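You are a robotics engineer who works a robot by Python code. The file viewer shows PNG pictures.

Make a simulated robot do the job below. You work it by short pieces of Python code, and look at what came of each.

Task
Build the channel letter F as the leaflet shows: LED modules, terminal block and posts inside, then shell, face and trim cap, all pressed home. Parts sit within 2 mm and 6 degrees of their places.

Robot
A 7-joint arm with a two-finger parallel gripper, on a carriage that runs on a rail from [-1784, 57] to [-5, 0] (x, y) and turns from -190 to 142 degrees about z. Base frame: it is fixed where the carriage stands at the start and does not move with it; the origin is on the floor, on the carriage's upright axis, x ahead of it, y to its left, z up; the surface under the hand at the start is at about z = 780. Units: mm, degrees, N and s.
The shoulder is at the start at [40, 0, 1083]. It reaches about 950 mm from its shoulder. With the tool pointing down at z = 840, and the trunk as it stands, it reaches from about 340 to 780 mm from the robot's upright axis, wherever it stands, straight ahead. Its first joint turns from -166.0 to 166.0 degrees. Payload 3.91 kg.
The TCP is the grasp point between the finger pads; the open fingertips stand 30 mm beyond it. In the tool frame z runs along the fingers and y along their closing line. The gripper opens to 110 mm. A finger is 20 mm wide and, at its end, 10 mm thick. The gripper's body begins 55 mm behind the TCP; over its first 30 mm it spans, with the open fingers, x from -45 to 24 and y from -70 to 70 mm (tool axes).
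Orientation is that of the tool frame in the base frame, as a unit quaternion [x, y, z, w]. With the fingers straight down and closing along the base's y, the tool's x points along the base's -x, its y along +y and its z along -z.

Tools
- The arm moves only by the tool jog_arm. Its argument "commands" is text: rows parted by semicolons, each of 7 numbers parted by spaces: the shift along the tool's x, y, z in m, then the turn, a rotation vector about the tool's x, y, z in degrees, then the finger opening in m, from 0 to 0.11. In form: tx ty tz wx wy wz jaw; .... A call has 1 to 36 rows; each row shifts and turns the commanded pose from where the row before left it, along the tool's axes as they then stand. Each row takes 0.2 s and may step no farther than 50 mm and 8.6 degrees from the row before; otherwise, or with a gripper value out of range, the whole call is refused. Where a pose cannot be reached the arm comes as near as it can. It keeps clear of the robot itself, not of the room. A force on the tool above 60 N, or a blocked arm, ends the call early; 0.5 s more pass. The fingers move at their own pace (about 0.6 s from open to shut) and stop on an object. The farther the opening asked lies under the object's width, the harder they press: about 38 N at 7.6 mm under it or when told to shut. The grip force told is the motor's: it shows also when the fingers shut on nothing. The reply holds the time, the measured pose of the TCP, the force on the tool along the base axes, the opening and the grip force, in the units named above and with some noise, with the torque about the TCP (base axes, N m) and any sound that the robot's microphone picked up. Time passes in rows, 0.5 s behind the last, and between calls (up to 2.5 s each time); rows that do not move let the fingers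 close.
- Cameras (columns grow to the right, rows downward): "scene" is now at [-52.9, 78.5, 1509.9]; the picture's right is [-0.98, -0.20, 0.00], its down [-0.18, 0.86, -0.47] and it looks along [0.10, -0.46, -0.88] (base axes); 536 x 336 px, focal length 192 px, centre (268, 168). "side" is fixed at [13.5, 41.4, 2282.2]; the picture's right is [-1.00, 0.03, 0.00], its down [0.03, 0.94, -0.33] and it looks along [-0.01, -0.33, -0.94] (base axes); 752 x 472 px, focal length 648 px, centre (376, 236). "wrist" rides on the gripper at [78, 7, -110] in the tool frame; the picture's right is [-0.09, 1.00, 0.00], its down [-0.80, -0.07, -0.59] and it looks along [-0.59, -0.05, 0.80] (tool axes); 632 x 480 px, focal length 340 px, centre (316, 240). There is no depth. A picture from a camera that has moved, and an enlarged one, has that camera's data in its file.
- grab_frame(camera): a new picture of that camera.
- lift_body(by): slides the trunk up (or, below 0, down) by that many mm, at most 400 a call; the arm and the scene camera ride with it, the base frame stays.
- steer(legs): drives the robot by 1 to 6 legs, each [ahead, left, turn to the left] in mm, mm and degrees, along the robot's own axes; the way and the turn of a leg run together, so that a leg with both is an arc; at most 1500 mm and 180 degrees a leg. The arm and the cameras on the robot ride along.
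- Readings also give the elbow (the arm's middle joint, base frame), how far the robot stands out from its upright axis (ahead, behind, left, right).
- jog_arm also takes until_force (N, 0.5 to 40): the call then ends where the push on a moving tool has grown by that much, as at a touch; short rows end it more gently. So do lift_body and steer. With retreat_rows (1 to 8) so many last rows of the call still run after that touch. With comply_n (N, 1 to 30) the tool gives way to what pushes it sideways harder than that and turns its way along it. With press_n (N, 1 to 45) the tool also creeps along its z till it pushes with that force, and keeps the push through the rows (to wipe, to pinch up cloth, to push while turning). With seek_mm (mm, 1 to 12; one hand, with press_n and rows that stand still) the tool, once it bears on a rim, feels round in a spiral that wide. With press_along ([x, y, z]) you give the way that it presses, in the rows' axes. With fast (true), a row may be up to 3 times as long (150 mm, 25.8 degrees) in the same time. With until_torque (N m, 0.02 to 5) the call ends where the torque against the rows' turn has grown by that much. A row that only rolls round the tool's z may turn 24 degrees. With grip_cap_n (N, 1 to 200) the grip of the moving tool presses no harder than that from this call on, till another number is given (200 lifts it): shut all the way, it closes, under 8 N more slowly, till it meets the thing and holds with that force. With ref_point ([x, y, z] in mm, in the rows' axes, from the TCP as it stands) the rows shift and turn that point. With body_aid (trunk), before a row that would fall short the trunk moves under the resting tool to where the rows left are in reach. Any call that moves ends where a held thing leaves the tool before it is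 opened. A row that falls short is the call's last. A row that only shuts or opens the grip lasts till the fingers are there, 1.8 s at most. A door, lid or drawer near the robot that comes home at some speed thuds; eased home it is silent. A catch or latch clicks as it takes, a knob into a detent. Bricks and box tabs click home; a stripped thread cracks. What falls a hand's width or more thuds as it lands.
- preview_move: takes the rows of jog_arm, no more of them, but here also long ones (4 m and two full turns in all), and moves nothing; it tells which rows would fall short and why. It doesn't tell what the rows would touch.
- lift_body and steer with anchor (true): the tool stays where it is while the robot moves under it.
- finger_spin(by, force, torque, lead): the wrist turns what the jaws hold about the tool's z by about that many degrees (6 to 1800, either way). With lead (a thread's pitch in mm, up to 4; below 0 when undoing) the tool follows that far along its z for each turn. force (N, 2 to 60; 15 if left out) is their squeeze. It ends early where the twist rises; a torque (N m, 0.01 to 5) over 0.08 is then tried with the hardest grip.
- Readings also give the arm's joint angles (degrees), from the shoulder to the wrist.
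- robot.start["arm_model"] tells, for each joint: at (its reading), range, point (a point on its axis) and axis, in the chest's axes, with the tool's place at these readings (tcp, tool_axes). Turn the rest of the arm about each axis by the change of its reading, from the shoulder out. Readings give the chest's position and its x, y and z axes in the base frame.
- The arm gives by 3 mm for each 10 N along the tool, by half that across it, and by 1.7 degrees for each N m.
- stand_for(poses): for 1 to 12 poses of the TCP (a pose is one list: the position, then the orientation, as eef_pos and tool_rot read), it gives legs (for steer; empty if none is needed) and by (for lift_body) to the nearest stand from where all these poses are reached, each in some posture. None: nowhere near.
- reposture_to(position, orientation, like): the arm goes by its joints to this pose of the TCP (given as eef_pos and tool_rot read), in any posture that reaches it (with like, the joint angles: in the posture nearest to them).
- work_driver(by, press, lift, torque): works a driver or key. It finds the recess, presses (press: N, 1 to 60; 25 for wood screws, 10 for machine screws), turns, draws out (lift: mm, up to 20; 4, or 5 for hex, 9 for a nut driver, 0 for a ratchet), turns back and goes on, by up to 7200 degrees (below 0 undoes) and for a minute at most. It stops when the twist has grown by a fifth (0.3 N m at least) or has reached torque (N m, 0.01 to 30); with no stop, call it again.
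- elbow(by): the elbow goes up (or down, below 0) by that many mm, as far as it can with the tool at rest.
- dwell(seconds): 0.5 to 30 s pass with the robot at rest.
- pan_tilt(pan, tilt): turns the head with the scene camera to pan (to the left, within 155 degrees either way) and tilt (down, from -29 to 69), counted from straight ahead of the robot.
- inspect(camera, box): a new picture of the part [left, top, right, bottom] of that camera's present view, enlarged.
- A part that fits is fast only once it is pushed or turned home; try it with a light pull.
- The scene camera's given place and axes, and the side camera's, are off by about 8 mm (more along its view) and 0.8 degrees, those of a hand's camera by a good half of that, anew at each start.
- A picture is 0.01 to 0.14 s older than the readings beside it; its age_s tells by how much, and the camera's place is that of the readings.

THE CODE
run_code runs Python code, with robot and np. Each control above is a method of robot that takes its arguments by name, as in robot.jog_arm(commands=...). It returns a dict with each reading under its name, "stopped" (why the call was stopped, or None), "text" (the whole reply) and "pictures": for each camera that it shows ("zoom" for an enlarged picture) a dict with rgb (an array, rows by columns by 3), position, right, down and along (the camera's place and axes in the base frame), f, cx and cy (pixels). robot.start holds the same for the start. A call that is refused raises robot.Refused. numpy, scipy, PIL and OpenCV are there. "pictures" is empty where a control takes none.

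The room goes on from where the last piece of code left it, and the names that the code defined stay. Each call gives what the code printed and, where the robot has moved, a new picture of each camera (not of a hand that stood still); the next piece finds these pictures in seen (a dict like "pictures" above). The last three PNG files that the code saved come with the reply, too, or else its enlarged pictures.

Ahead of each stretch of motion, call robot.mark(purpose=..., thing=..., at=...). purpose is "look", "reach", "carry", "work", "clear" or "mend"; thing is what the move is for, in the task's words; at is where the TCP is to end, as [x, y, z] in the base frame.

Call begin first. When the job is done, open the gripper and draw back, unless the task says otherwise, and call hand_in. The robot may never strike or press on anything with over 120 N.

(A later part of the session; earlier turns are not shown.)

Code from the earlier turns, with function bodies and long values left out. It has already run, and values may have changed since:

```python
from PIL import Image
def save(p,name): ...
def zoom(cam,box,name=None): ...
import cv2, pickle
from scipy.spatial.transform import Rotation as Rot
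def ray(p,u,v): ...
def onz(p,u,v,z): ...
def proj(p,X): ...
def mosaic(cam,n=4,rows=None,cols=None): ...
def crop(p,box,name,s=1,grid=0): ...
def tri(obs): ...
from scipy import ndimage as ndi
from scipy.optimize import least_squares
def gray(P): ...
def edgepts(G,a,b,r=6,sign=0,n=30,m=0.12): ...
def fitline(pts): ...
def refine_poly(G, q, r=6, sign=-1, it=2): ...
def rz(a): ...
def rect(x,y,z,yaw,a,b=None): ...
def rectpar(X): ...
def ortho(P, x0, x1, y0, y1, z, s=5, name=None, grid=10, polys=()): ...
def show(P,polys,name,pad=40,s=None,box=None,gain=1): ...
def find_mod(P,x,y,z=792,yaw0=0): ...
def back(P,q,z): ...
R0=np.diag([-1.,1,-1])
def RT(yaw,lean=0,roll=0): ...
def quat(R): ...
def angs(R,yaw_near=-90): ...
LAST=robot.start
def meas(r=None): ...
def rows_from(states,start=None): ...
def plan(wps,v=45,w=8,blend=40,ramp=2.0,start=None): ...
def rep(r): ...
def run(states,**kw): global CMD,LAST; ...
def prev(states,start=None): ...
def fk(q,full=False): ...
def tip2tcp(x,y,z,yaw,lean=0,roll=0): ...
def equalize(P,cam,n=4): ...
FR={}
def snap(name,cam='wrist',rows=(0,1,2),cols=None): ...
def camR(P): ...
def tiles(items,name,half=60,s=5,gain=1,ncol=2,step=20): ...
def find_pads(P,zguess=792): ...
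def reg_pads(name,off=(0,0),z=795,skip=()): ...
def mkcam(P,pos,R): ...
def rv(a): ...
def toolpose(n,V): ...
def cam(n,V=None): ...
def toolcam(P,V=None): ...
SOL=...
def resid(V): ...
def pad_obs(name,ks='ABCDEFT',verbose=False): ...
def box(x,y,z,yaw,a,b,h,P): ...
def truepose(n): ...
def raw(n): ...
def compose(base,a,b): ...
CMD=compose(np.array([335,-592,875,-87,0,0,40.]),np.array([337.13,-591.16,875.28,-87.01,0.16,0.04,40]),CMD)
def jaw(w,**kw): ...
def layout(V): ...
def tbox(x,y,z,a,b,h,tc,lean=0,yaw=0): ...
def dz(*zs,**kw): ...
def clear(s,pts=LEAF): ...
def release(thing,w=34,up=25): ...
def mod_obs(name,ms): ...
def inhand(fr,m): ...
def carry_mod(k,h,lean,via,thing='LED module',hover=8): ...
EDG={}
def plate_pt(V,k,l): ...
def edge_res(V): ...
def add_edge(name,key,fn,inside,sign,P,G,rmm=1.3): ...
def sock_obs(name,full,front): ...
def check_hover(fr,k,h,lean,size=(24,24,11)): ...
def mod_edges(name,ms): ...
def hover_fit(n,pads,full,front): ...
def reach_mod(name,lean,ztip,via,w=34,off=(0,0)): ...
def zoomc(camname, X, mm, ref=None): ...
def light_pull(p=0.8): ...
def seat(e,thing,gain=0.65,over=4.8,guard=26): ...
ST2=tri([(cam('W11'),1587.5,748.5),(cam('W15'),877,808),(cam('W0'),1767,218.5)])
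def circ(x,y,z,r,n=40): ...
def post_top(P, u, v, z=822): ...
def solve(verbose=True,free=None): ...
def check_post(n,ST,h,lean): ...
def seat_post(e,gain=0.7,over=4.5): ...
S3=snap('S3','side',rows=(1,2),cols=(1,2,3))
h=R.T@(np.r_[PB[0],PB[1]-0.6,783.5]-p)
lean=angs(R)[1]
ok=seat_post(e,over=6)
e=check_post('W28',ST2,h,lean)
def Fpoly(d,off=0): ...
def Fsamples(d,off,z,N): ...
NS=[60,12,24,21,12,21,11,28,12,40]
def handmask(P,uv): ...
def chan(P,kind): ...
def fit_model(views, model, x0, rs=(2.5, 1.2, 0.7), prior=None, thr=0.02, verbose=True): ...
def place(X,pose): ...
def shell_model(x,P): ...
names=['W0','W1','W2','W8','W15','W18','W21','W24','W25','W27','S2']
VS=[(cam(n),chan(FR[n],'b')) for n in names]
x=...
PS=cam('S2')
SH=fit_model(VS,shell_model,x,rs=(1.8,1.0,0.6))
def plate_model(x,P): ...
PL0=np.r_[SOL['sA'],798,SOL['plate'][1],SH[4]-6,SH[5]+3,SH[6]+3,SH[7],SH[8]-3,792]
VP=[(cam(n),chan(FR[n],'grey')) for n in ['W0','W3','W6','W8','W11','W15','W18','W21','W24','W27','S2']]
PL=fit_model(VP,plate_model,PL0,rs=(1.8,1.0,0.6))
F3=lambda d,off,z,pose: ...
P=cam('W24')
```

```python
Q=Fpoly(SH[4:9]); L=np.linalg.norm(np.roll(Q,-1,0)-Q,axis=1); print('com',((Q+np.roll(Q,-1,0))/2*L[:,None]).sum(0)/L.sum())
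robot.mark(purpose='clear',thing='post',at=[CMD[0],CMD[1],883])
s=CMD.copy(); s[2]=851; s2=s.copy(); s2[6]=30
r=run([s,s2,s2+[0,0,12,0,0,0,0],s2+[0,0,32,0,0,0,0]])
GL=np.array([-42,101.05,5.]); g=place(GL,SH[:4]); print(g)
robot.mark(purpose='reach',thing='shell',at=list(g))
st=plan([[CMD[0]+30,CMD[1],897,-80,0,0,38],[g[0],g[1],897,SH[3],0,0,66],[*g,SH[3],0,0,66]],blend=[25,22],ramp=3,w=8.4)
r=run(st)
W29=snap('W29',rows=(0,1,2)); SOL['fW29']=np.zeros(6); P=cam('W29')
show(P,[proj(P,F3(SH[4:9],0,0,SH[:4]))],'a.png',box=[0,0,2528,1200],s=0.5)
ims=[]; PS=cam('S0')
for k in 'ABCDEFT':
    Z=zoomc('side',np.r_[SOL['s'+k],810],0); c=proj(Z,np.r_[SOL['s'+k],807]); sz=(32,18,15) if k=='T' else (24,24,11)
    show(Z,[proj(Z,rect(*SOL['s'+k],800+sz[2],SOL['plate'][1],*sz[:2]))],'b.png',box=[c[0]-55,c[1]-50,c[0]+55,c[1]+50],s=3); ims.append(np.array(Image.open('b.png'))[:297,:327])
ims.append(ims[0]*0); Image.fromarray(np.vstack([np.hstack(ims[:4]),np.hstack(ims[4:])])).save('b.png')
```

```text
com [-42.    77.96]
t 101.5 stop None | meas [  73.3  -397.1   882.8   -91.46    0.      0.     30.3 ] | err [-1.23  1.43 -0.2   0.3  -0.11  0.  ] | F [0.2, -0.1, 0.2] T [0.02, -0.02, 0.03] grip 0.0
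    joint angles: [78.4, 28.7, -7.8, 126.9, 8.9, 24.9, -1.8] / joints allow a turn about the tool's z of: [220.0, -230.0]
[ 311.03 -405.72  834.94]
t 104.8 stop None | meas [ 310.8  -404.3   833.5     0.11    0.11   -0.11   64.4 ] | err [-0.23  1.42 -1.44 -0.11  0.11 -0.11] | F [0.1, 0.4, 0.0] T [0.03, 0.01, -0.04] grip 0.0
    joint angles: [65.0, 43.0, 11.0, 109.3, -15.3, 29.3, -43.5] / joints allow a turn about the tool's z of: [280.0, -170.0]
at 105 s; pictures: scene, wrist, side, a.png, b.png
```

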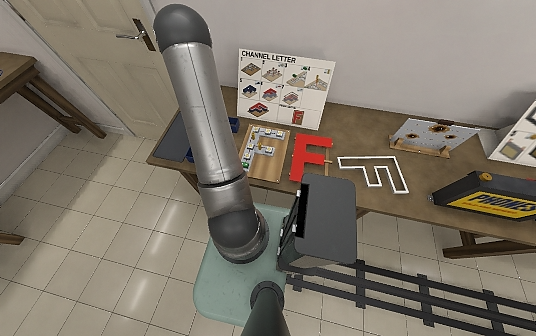

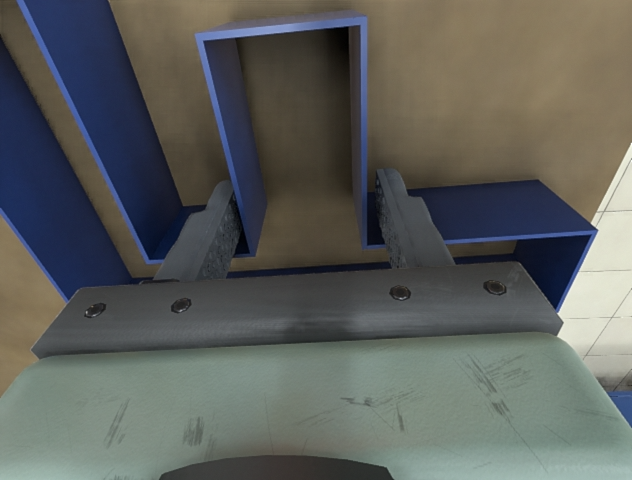

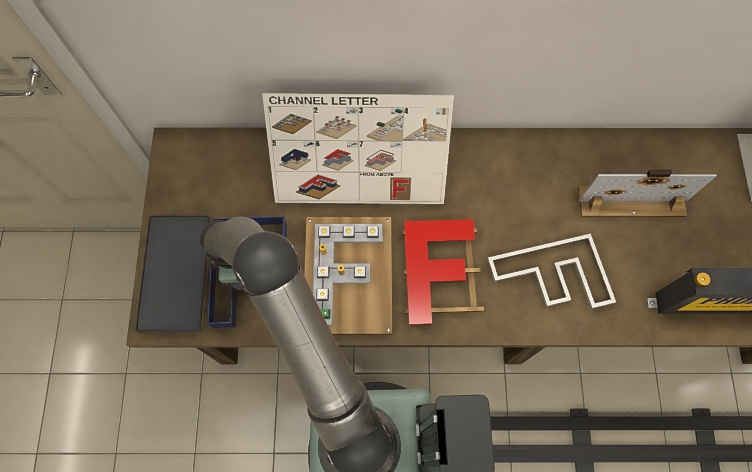

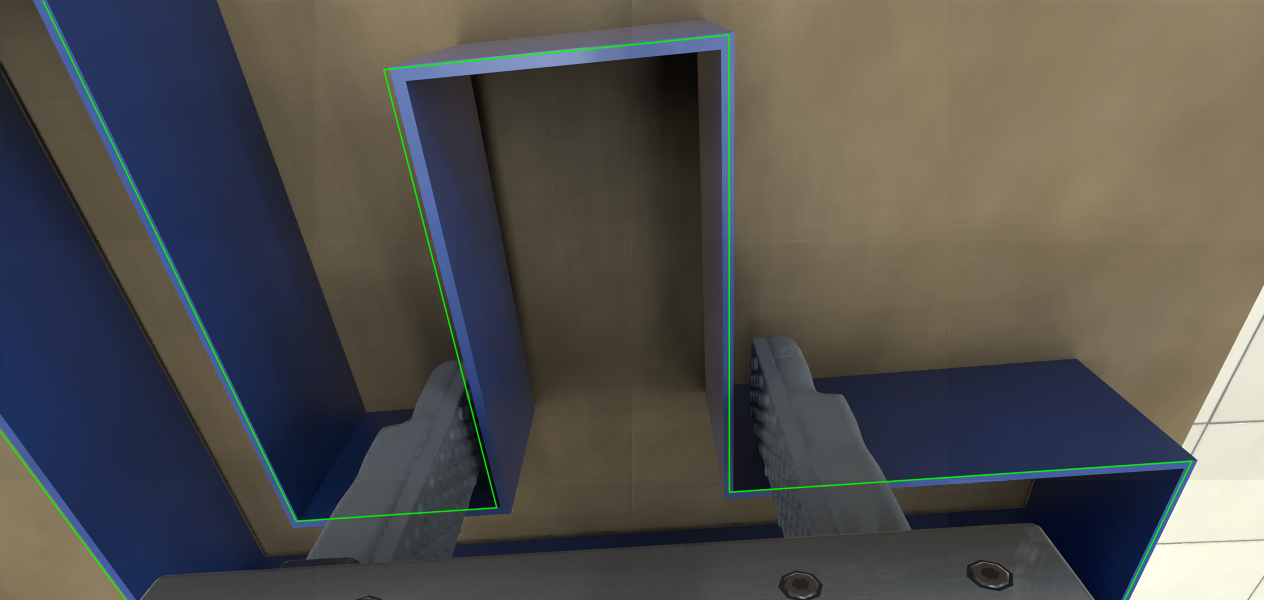

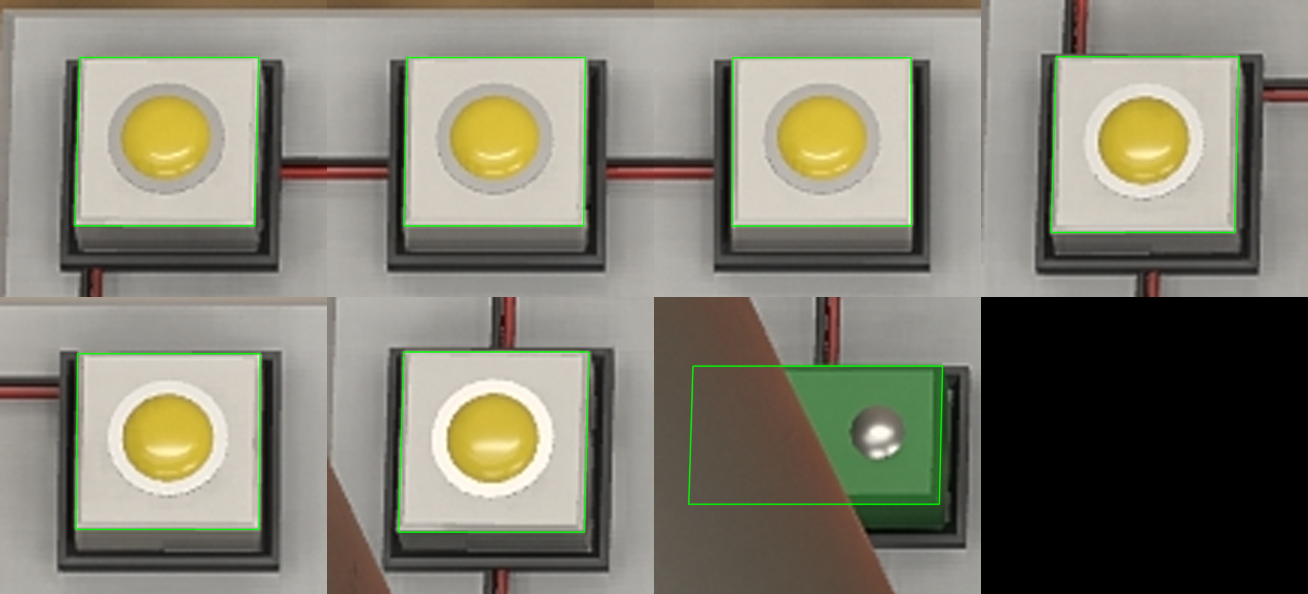

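```python
DS=np.array([53.3,-143.7,-113.7,101.05,228.75]); TH=2.15
def pose6(x): return np.array(x[:3]),rz(x[3])@rv([x[4],x[5],0])
def shell6(x,P):
    p,R=pose6(x); a=Fsamples(DS,0,0,NS); b=Fsamples(DS,-TH,0,NS)
    return np.vstack([a[0],b[0]])@R.T+p,np.vstack([a[1],b[1]])@R.T,np.vstack([a[2],b[2]])@R.T,np.r_[-np.ones(len(a[0])),np.ones(len(b[0]))]
x=fit_model([(cam('W29'),chan(W29,'b'))],shell6,np.r_[SH[:4],0,0]+[0.4,0.7,0,0,0,0],rs=(1.2,0.7,0.5))
def rel_tool(n,x):
    p,R=toolpose(n,SOL); po,Ro=pose6(x); return R.T@(po-p),R.T@Ro
def tool_for(hp,hR,po,yaw,near):
    Rt=rz(yaw)@hR.T; return np.r_[po-Rt@hp,angs(Rt,near)]
hp,hR=rel_tool('W29',x); print('grip point in tool',hp+hR@GL)
gl=hp+hR@GL; gl[1]=0
goal=place(GL,np.r_[PL[:2],842,PL[3]])-RT(PL[3])@gl; print(goal)
r=jaw(0); assert 49<r['opening']<55
robot.mark(purpose='carry',thing='shell',at=list(goal))
st=plan([[CMD[0],CMD[1],925,CMD[3],0,0,0],[goal[0],goal[1],925,PL[3],0,0,0],[goal[0],goal[1],goal[2]+20,PL[3],0,0,0]],blend=[35,22],v=36,ramp=3)
print(st[:,:3]); r=run(st)
```

```text
fit [ 353.02 -505.74  830.3     0.23   -0.03   -0.03]
   202/203 0.03
grip point in tool [ 0.48 -0.97 -1.61]
[  77.23 -398.03  845.39]
t 105.8 stop None | meas [ 311.8  -405.4   833.3     0.11   -0.     -0.11   52.8 ] | err [ 0.77  0.32 -1.64 -0.11 -0.   -0.11] | F [-0.6, 0.6, 1.1] T [-0.33, 0.36, -0.08] grip 38.3
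    mean force: [0.0, -0.1, 0.49] / joint angles: [65.0, 43.0, 11.1, 109.3, -15.3, 29.3, -43.5] / joints allow a turn about the tool's z of: [280.0, -170.0]
[[ 311.03 -405.72  844.23]
 [ 311.03 -405.72  865.12]
 [ 310.56 -405.71  897.59]
 [ 290.24 -405.04  923.15]
 [ 255.62 -403.9   925.  ]
 [ 220.82 -402.76  925.  ]
 [ 186.02 -401.61  925.  ]
 [ 151.22 -400.47  925.  ]
 [ 116.42 -399.32  925.  ]
 [  82.91 -398.22  919.67]
 [  77.23 -398.03  890.93]
 [  77.23 -398.03  872.36]
 [  77.23 -398.03  865.39]]
t 108.9 stop None | meas [  75.7  -395.5   865.     -1.72   -0.11   -0.12   52.8 ] | err [-1.53  2.53 -0.39  0.05 -0.11 -0.12] | F [0.3, -0.3, -1.8] T [0.04, 0.01, -0.02] grip 38.0
    joint angles: [93.8, 31.5, 10.4, 127.0, -13.9, 22.6, -70.3] / joints allow a turn about the tool's z of: [320.0, -140.0]
at 109 s; pictures: scene, wrist, side
```

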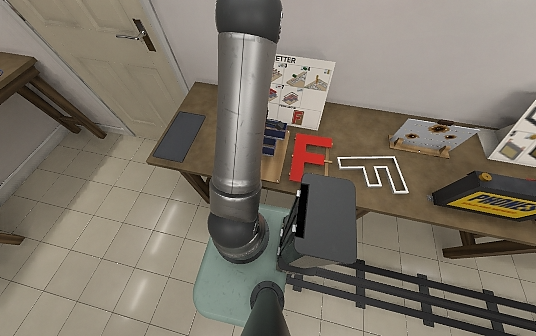

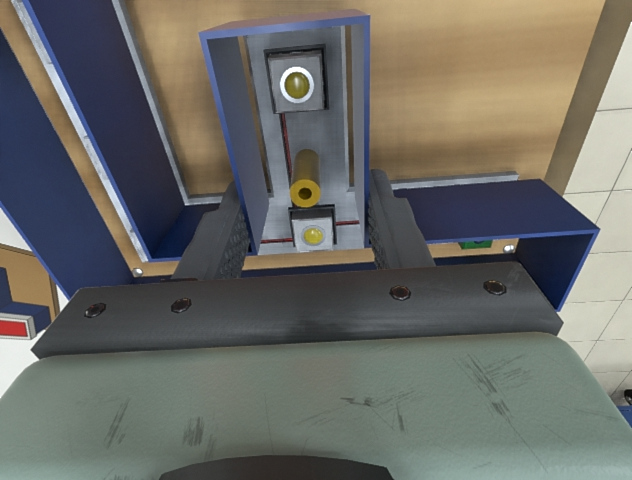

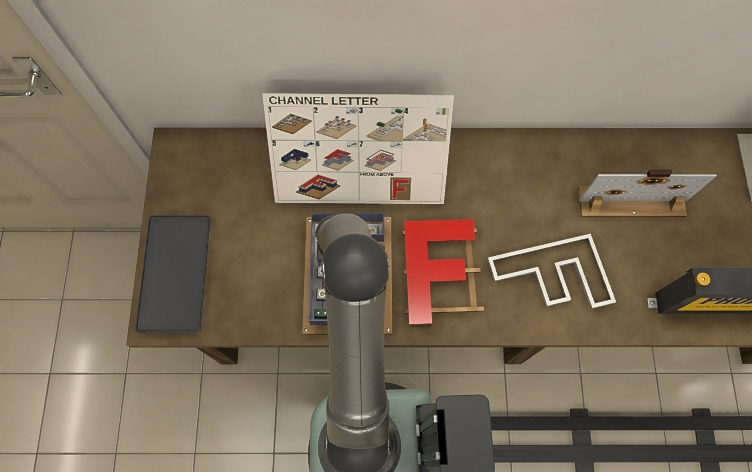

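```python
W30=snap('W30',rows=(0,1,2)); SOL['fW30']=np.zeros(6); sock_obs('W30','ED',''); solve(['fW30'],free=['fW30'])
P=cam('W30')
xp=fit_model([(P,chan(W30,'grey'))],lambda x,P:plate_model(np.r_[x,PL[4:9],PL[9]+x[2]-PL[2]],P),PL[:4],rs=(1.2,0.6),prior=lambda x:np.array([(x[2]-PL[2])/0.3])); print('plate seen - known',xp-PL[:4])
def from_tool(n,hp,hR):
    p,R=toolpose(n,SOL); Ro=R@hR; y,b,a=Rot.from_matrix(Ro).as_euler('ZYX',degrees=True); return np.r_[p+R@hp,y,a,b]
x0=from_tool('W30',hp+[0,0.97,0],hR)
x=fit_model([(P,chan(W30,'b'))],shell6,x0,rs=(1.2,0.7,0.5)); print(x-x0)
def corner_err(x,zloc,ztgt):
    p,R=pose6(x); K=np.array([[0,0,zloc],[-140,0,zloc],[-110,101,zloc],[0,225,zloc],[GL[0],GL[1],zloc]]); T=place(K*[1,1,0],np.r_[PL[:2],ztgt,PL[3]]); E=K@R.T+p-T; print(E,'yaw',x[3]-PL[3]); return E
E=corner_err(x,-50,792); print(truepose('W30')-CMD,raw('W30'))
p,R=pose6(x); show(P,[proj(P,np.c_[Fpoly(DS),np.zeros(10)]@R.T+p),proj(P,F3(PL[4:9],0,PL[9]-PL[2],PL[:4]))],'a.png',box=[0,0,2528,1200],s=0.55)
```

```text
W30 edges E1+1 -0.53 | E0+1 0.29 | E0-1 0.28 | E1-1 0.58 | D1+1 0.64 | D1-1 0.70
rms 1.0289993232334902
fW30 [ 0.14 -0.42  0.82 -0.04  0.03 -0.18] +- [0.09 0.1  0.25 0.08 0.08 0.05]
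big x1 17.363635149763272
fit [ 115.36 -500.18  798.07   -1.82]
   153/170 0.04
plate seen - known [-0.25  0.14  0.61 -0.05]
fit [ 114.75 -498.56  861.87   -1.71   -0.2    -0.12]
   146/149 0.03
[-0.17  0.08 -0.71  0.03  0.1   0.01]
[[-0.76  1.58 19.88]
 [-0.77  1.44 19.57]
 [-0.87  1.47 19.29]
 [-0.99  1.59 19.09]
 [-0.86  1.54 19.43]] yaw 0.057483678314252495
[-0.76  1.68 -0.05  0.03 -0.08  0.05  0.  ] [  76.98 -396.36  864.05   -1.55   -0.11    0.02]
at 109 s; pictures: a.png
```

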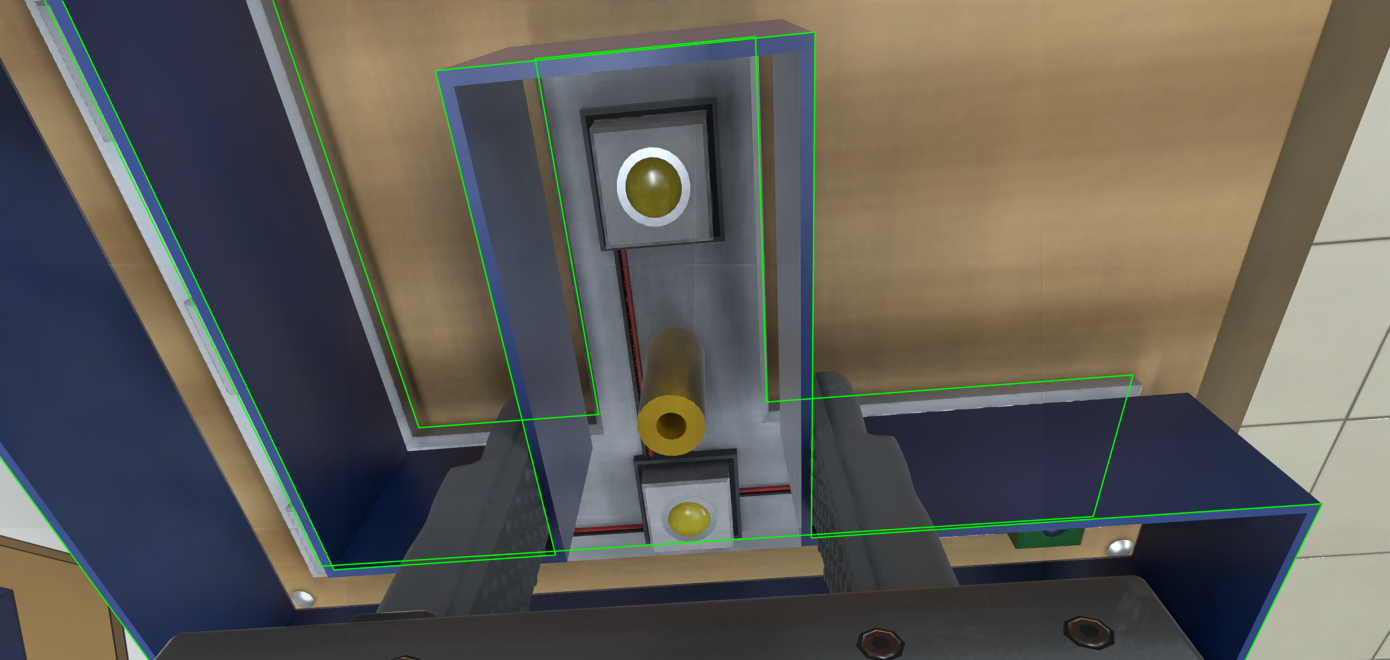

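```python
del EDG[('W30',('E',1,1))]
t=CMD+[0.5,-1.0,0,-0.08,0,0,0]; zs=846.0
robot.mark(purpose='work',thing='shell',at=[t[0],t[1],zs])
r=run([np.r_[t[:2],zs+z,t[3:]] for z in (15,11,8,5.5,3,0.5,-2.5,-6)],until_force=24)
```

```text
t 110.7 stop None | meas [  76.9  -399.    845.7    -1.83    0.     -0.11   52.8 ] | err [-0.83  0.03  5.7   0.02  0.   -0.11] | F [-0.5, 6.4, 19.7] T [0.69, -0.38, 0.11] grip 37.7
    joint angles: [92.4, 34.5, 8.9, 126.3, -14.7, 20.3, -69.3] / joints allow a turn about the tool's z of: [320.0, -150.0] / heard: snap
at 111 s; pictures: scene, wrist, side
```

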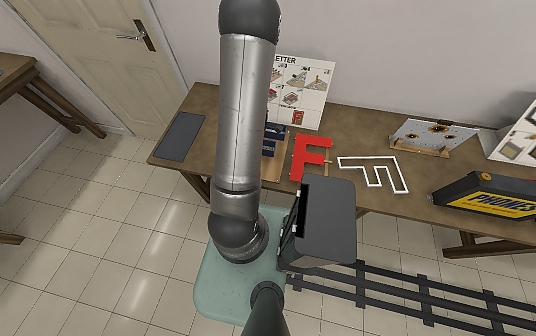

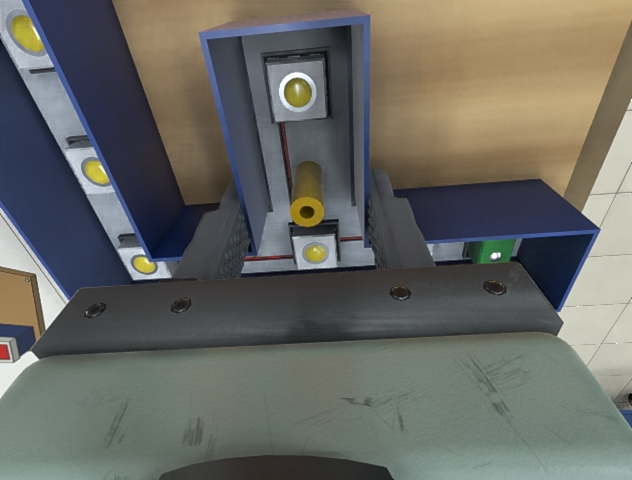

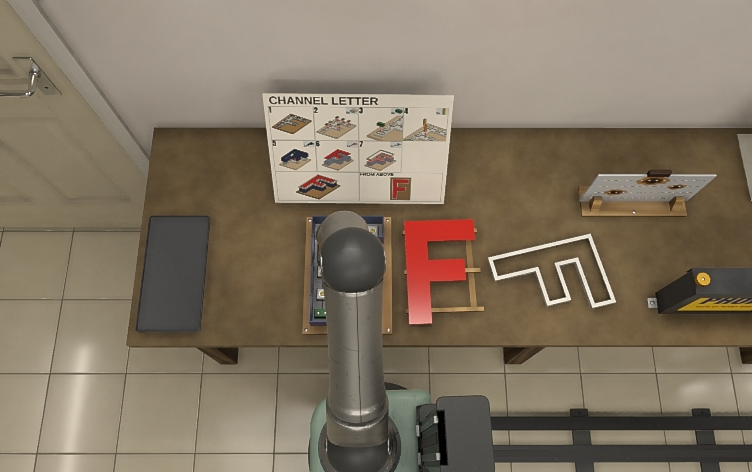

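```python
z1=LAST['eef_pos'][2]; d=z1+1.4-CMD[2]
r=run([CMD+[0,0.4,d*0.7,0,0,0,0],CMD+[0,0.6,d,0,0,0,0]])
W31=snap('W31',rows=(0,1,2)); SOL['fW31']=np.zeros(6); P=cam('W31')
x=fit_model([(P,chan(W31,'b'))],shell6,np.r_[PL[:2],842,PL[3],0,0],rs=(1.5,0.7,0.5)); E=corner_err(x,-50,792)
def face_model(x,P):
    X,N,T,I=Fsamples(DS,x[4],0,NS); Rm=rz(x[3]); X=place(X,x[:4]); N=N@Rm.T
    facing=((P['position']-place(Fsamples(DS,0,0,NS)[0],FA0[:4]))*(Fsamples(DS,0,0,NS)[1]@rz(FA0[3]).T)).sum(1)>0
    X[facing,2]-=x[5]; return X,N,T@Rm.T,-np.ones(len(X))
FA0=np.array([-106,-497.5,798,0,0,2.])
VF=[(cam(n),chan(FR[n],'red')) for n in ['W3','W6','W11','W12','W18','W24','W27','W28','S3']]
FA=fit_model(VF,face_model,FA0,rs=(4,2,1,0.6))
P=cam('W27'); show(P,[proj(P,F3(DS,FA[4],0,FA[:4]))],'a.png',box=[0,500,700,1350],s=1.1)
crop(FR['W3'],[560,600,860,1000],'b.png',2.5)
Z=zoomc('scene',[-150,-400,795],0); save(Z,'c.png')
```

```text
t 111.3 stop None | meas [  76.9  -399.    845.6    -1.83    0.     -0.11   52.8 ] | err [-0.83 -0.57 -1.5   0.02  0.   -0.11] | F [-1.0, -1.4, -3.3] T [1.31, -0.18, 0.01] grip 37.7
    joint angles: [92.5, 34.3, 9.0, 126.5, -14.7, 20.2, -69.4] / joints allow a turn about the tool's z of: [320.0, -150.0]
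fit [ 115.37 -500.26  841.36   -1.71    0.02    0.02]
   153/159 0.03
[[-0.26  0.07 -0.64]
 [-0.26 -0.07 -0.59]
 [-0.36 -0.03 -0.57]
 [-0.48  0.08 -0.57]
 [-0.36  0.03 -0.59]] yaw 0.05593735714144121
fit [-106.36 -498.59  795.5    -0.01    0.32    2.35]
   35/42 0.15 | 18/19 0.04 | 27/27 0.02 | 24/24 0.01 | 0/0 0.00 | 28/28 0.10 | 56/58 0.04 | 32/33 0.02 | 219/241 0.09
at 111 s; pictures: scene, wrist, side, a.png, b.png, c.png
```

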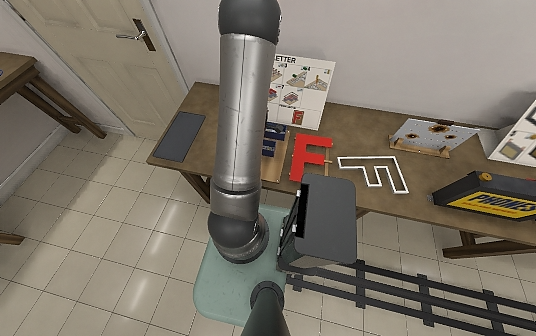

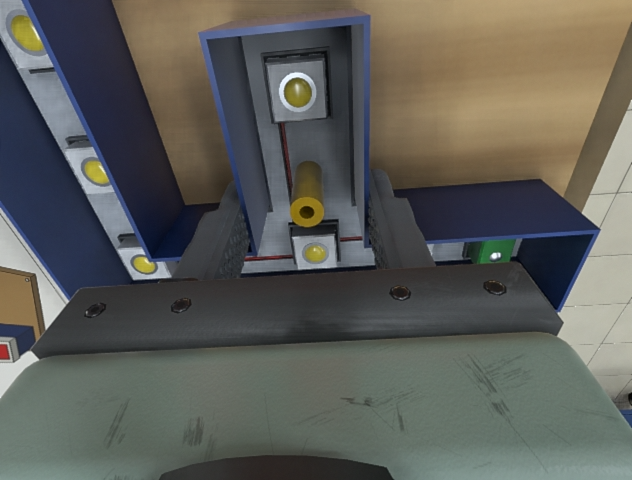

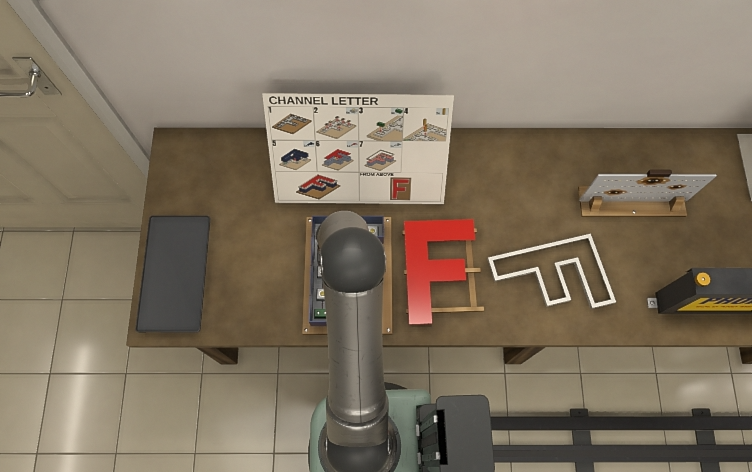

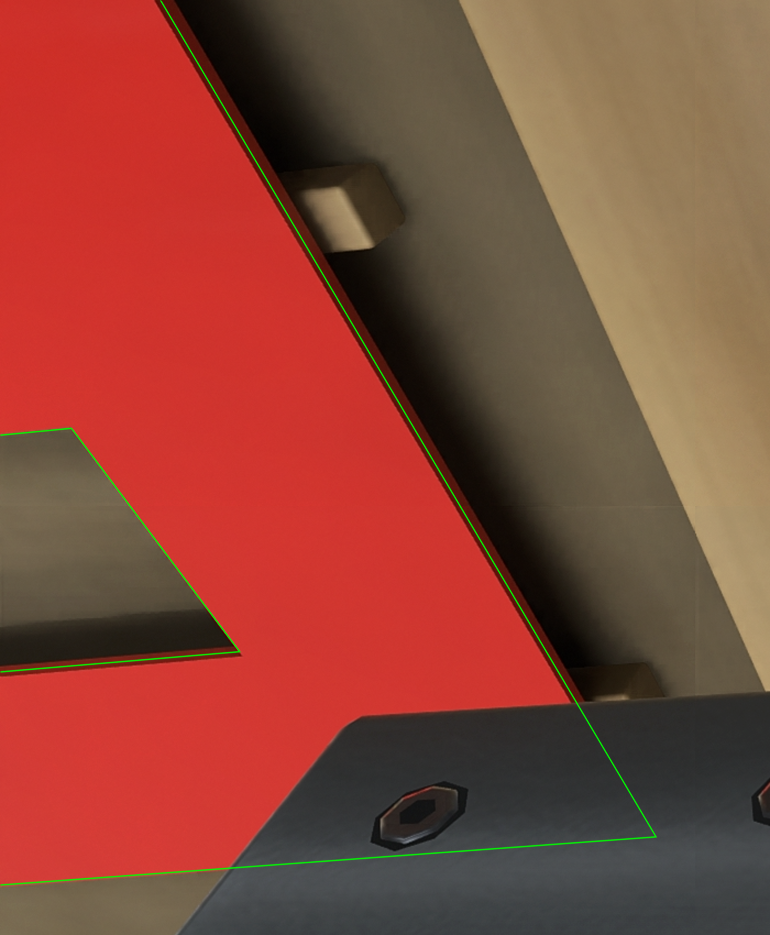

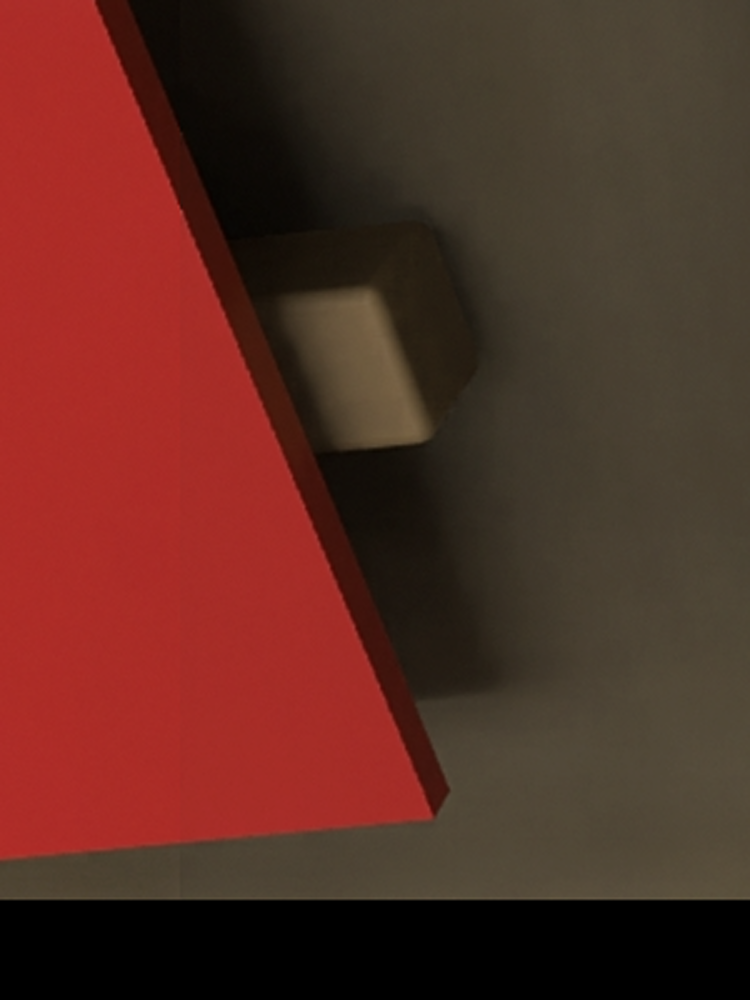

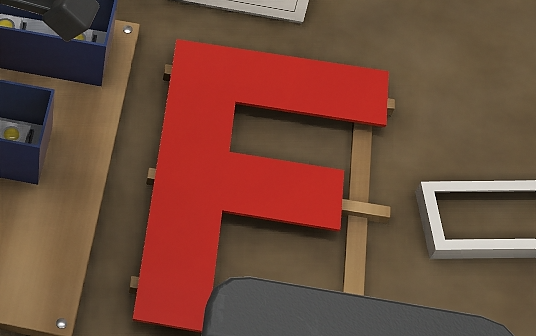

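```python
def chR(P): return cv2.GaussianBlur(P['rgb'][...,0].astype(np.float32)-P['rgb'][...,1],(0,0),0.9)/100
def face_top(x,P):
    X,N,T,I=Fsamples(DS,x[4],0,NS); Rm=rz(x[3]); return place(X,x[:4]),N@Rm.T,T@Rm.T,-np.ones(len(X))
nm=['W3','W6','W11','W12','W24','W27','W28','S3']
FA=fit_model([(cam(n),chR(FR[n])) for n in nm],face_top,[-106.3,-498.3,796.5,0,0],rs=(2,1,0.6))
P=cam('W3'); c=lambda u,v:(560+u/2.5-0.3,600+v/2.5-0.3)
def height(P,top,bot,zb=None,zt=None):
    if zb is not None:
        X=onz(P,*bot,zb); zs=np.arange(770,860,0.05); return X,zs[np.argmin([np.linalg.norm(proj(P,[X[0],X[1],z])-top) for z in zs])]
print('batten',height(P,c(373,287),c(430,221),780),height(P,c(432,441),c(482,355),780))
print('face lower edge',height(P,c(450,791),c(436,819),FA[2]))
def trim_top(x,P):
    a=Fsamples(DS,x[4],0,NS); b=Fsamples(DS,x[5],0,NS); Rm=rz(x[3])
    return place(np.vstack([a[0],b[0]]),x[:4]),np.vstack([a[1],b[1]])@Rm.T,np.vstack([a[2],b[2]])@Rm.T,np.r_[-np.ones(len(a[0])),np.ones(len(b[0]))]
PS=cam('S3'); o=onz(PS,*proj(PS,[-531,-477.5,800]),793)-rz(-78.2)@[29.4,-29.4,0]
TRM=fit_model([(PS,chan(S3,'g'))],trim_top,[*o,-78.2,2.7,-5.7],rs=(3,1.5,0.8),prior=lambda x:np.array([(x[2]-793)*3]))
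Z=zoomc('side',[-440,-370,790],0); show(Z,[proj(Z,F3(DS,TRM[4],0,TRM[:4])),proj(Z,F3(DS,TRM[4],780-TRM[2],TRM[:4]))],'a.png',box=[0,0,752,472],s=1.8)
Z=zoomc('scene',[-420,-380,790],0); crop(Z,[60,40,480,300],'b.png',3)
```

```text
fit [-106.29 -498.42  796.07   -0.01   -0.07]
   37/42 0.04 | 18/18 0.01 | 25/25 0.02 | 24/24 0.02 | 27/27 0.05 | 56/56 0.08 | 33/33 0.06 | 241/241 0.04
batten (array([ -74.46, -494.12,  780.  ]), np.float64(789.1499999999826)) (array([ -74.32, -502.85,  780.  ]), np.float64(790.2999999999815))
face lower edge (array([ -79.68, -525.06,  796.07]), np.float64(793.149999999979))
fit [-510.33 -444.8   793.48  -78.19    2.85   -5.99]
   482/482 0.05
at 111 s; pictures: a.png, b.png
```

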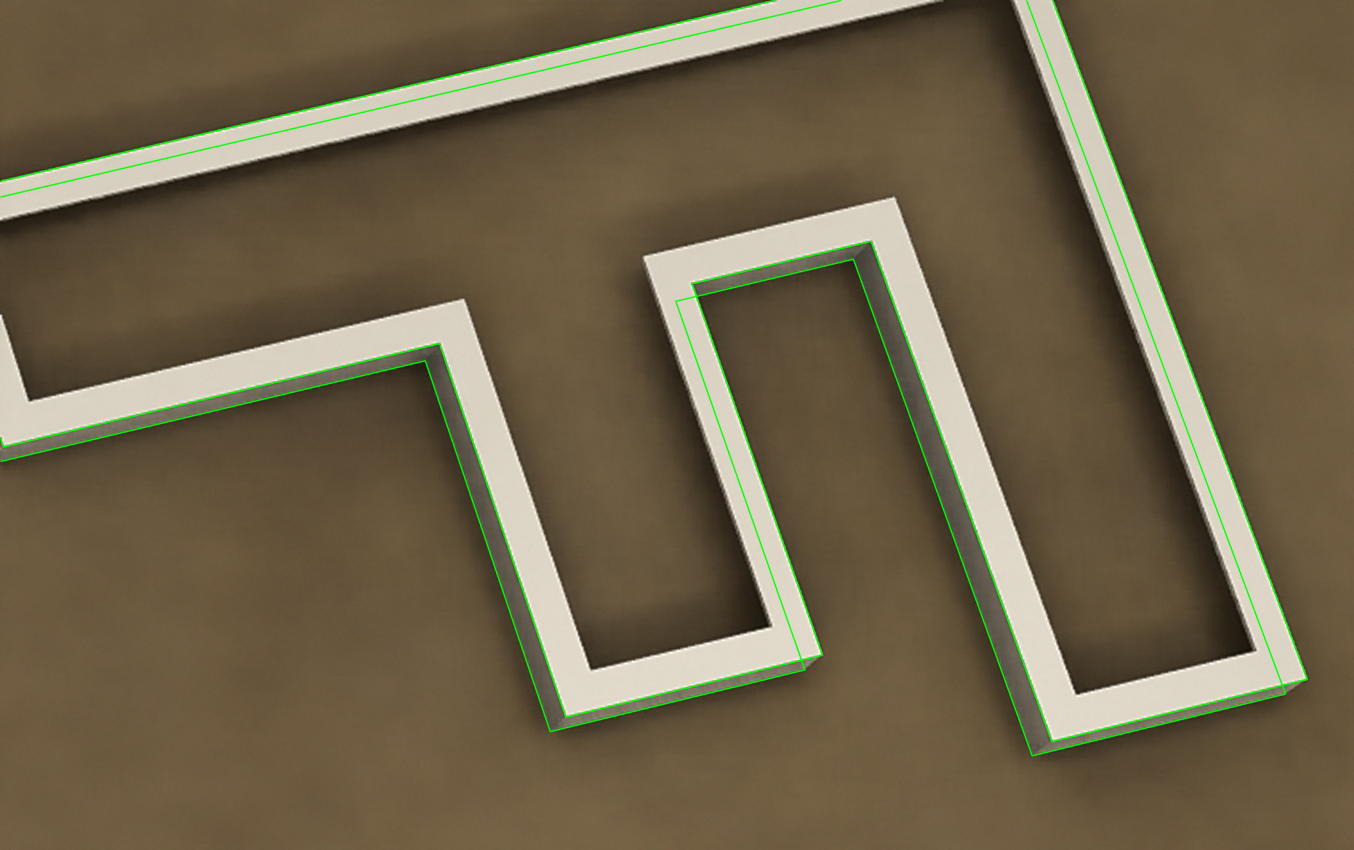

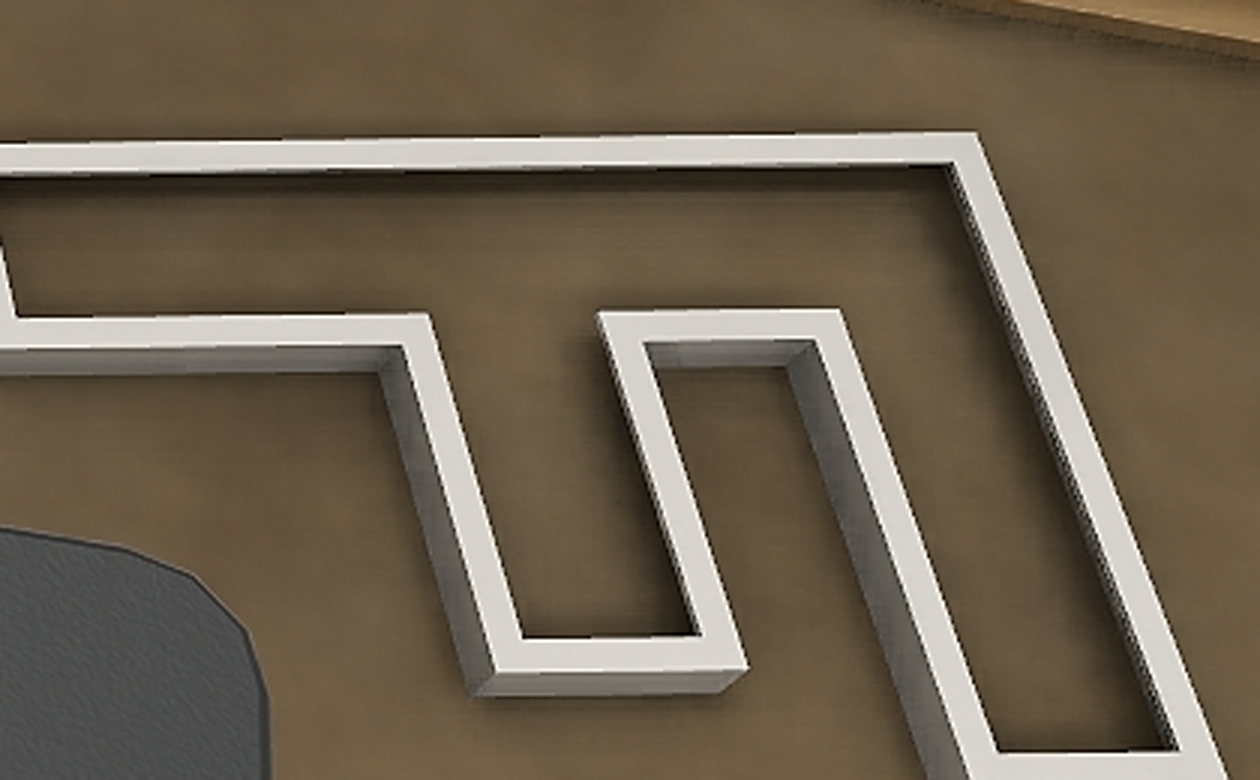

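```python
r=release('shell',w=65,up=34); assert 'pop' not in r['text']
GF=np.array([-41,101.05,0]); g=place(GF,FA[:4])+[0,0,26.8]; print(g)
robot.mark(purpose='reach',thing='face',at=list(g))
st=plan([[CMD[0]-15,CMD[1],893,-1.5,0,0,65],[g[0],g[1],893,0,0,0,64],[g[0],g[1],831,0,0,0,64]],blend=[12,35],ramp=3)
r=prev(st); assert 'every row' in r['text']
r=run(st)
def face6(x,P):
    p,R=pose6(x); X,N,T,I=Fsamples(DS,-0.05,0,NS); return X@R.T+p,N@R.T,T@R.T,-np.ones(len(X))
def face_rel(n,x0,rs=(2,1,0.5),level=True):
    snap(n,rows=(0,1,2)); SOL['f'+n]=np.zeros(6); P=cam(n)
    x=fit_model([(P,chR(FR[n]))],face6,x0,rs=rs,prior=(lambda x:x[4:]/0.1) if level else None)
    hp,hR=rel_tool(n,x); print('grip point in tool',hp+hR@GF,'rel rot',Rot.from_matrix(R0@hR).as_rotvec(degrees=True))
    p,R=pose6(x); show(P,[proj(P,np.c_[Fpoly(DS),np.zeros(10)]@R.T+p)],'a.png',box=[0,0,2528,1200],s=0.5); return x,hp,hR
x,hp,hR=face_rel('W32',np.r_[FA[:4],0,0]); print(raw('W32'))
```

```text
t 112.6 stop None | meas [  76.9  -397.3   881.9    -1.83    0.     -0.11   64.9 ] | err [-0.83  1.13  0.8   0.02  0.   -0.11] | F [-0.7, 0.3, -0.5] T [-0.02, 0.01, -0.02] grip 0.0
    joint angles: [94.5, 29.2, 11.3, 126.8, -13.0, 25.1, -71.0] / joints allow a turn about the tool's z of: [310.0, -140.0]
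[-147.27 -397.36  822.87]
every row is in reach
t 114.9 stop None | meas [-149.5  -396.5   830.3    -0.46   -0.11   -0.12   64.9 ] | err [-2.23  0.86 -0.7  -0.46 -0.11 -0.12] | F [0.3, -0.4, 0.4] T [-0.02, 0.02, 0.0] grip 0.1
    joint angles: [124.5, 39.7, 10.6, 118.7, -16.9, 23.2, -100.4] / joints allow a turn about the tool's z of: [350.0, -50.0]
fit [-105.69 -497.94  795.51   -0.08    0.16    0.05]
   127/127 0.05
grip point in tool [-1.7  -1.09 34.04] rel rot [-0.05  0.36  0.16]
[-147.34 -395.23  829.4    -0.24   -0.31   -0.21]
at 115 s; pictures: scene, wrist, side, a.png
```

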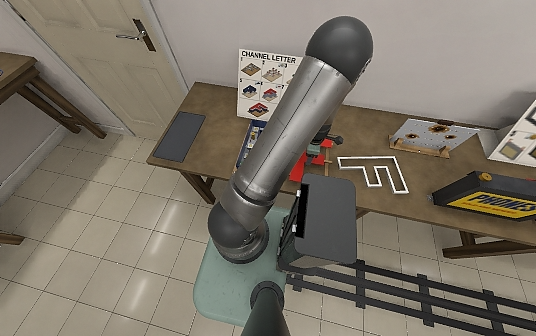

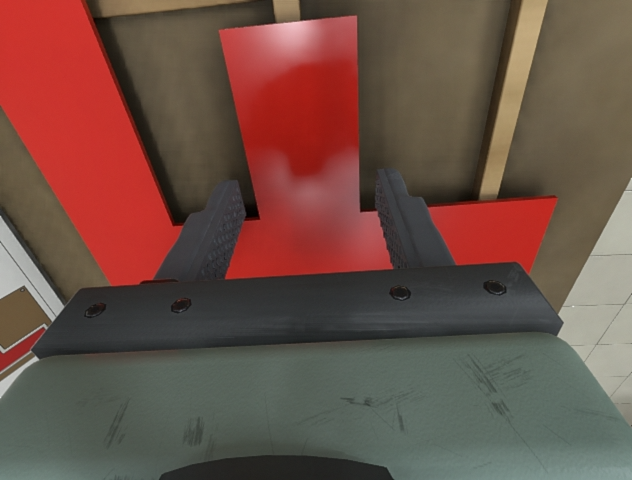

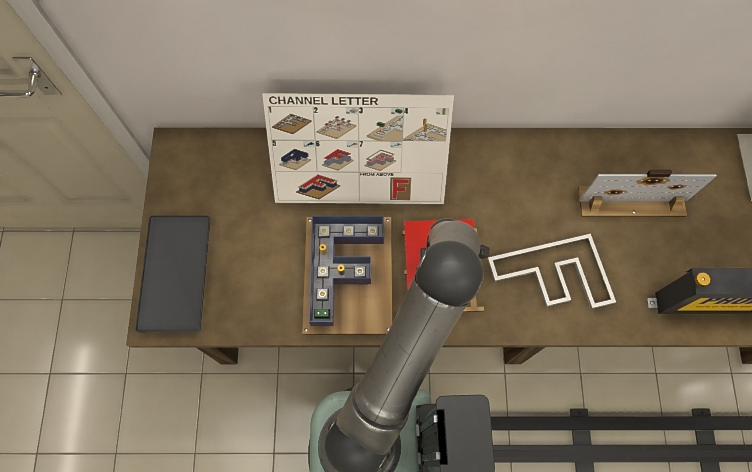

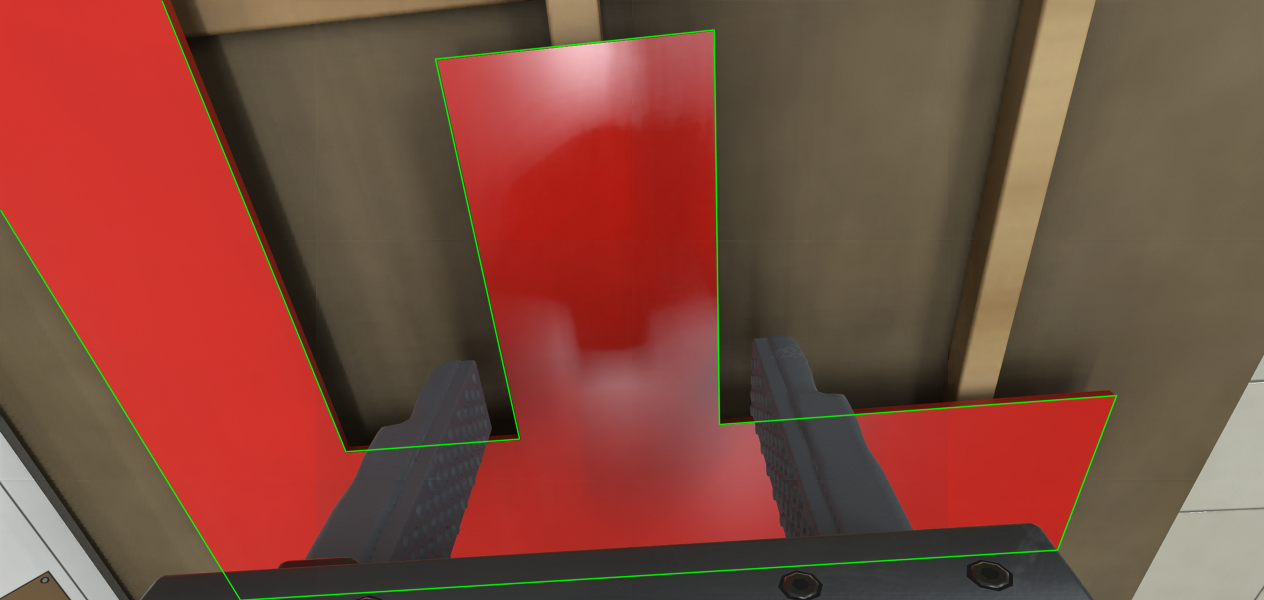

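```python
Z=zoomc('side',[60,-400,830],0); save(Z,'b.png')
r=run([CMD+[0.4,-0.6,-4.5,0.1,0.1,0,0],CMD+[0.5,-0.8,-7.5,0.1,0.1,0,0]],until_force=5)
x,hp,hR=face_rel('W33',np.r_[FA[:4],0,0]); print(raw('W33'))
```

```text
t 115.6 stop None | meas [-147.6  -396.1   821.9     0.23    0.11   -0.23   64.9 ] | err [-0.83  2.06 -1.6   0.13  0.01 -0.23] | F [-0.2, 0.0, -0.2] T [0.02, -0.01, -0.03] grip 0.1
    joint angles: [123.4, 40.7, 9.7, 118.6, -17.6, 22.1, -99.8] / joints allow a turn about the tool's z of: [350.0, -50.0]
fit [-105.57 -497.55  795.5    -0.      0.11    0.05]
   122/122 0.06
grip point in tool [-0.86 -0.21 26.21] rel rot [-0.04 -0.02 -0.28]
[-147.19 -396.63  821.99    0.28    0.06   -0.15]
at 116 s; pictures: scene, wrist, side, b.png, a.png
```

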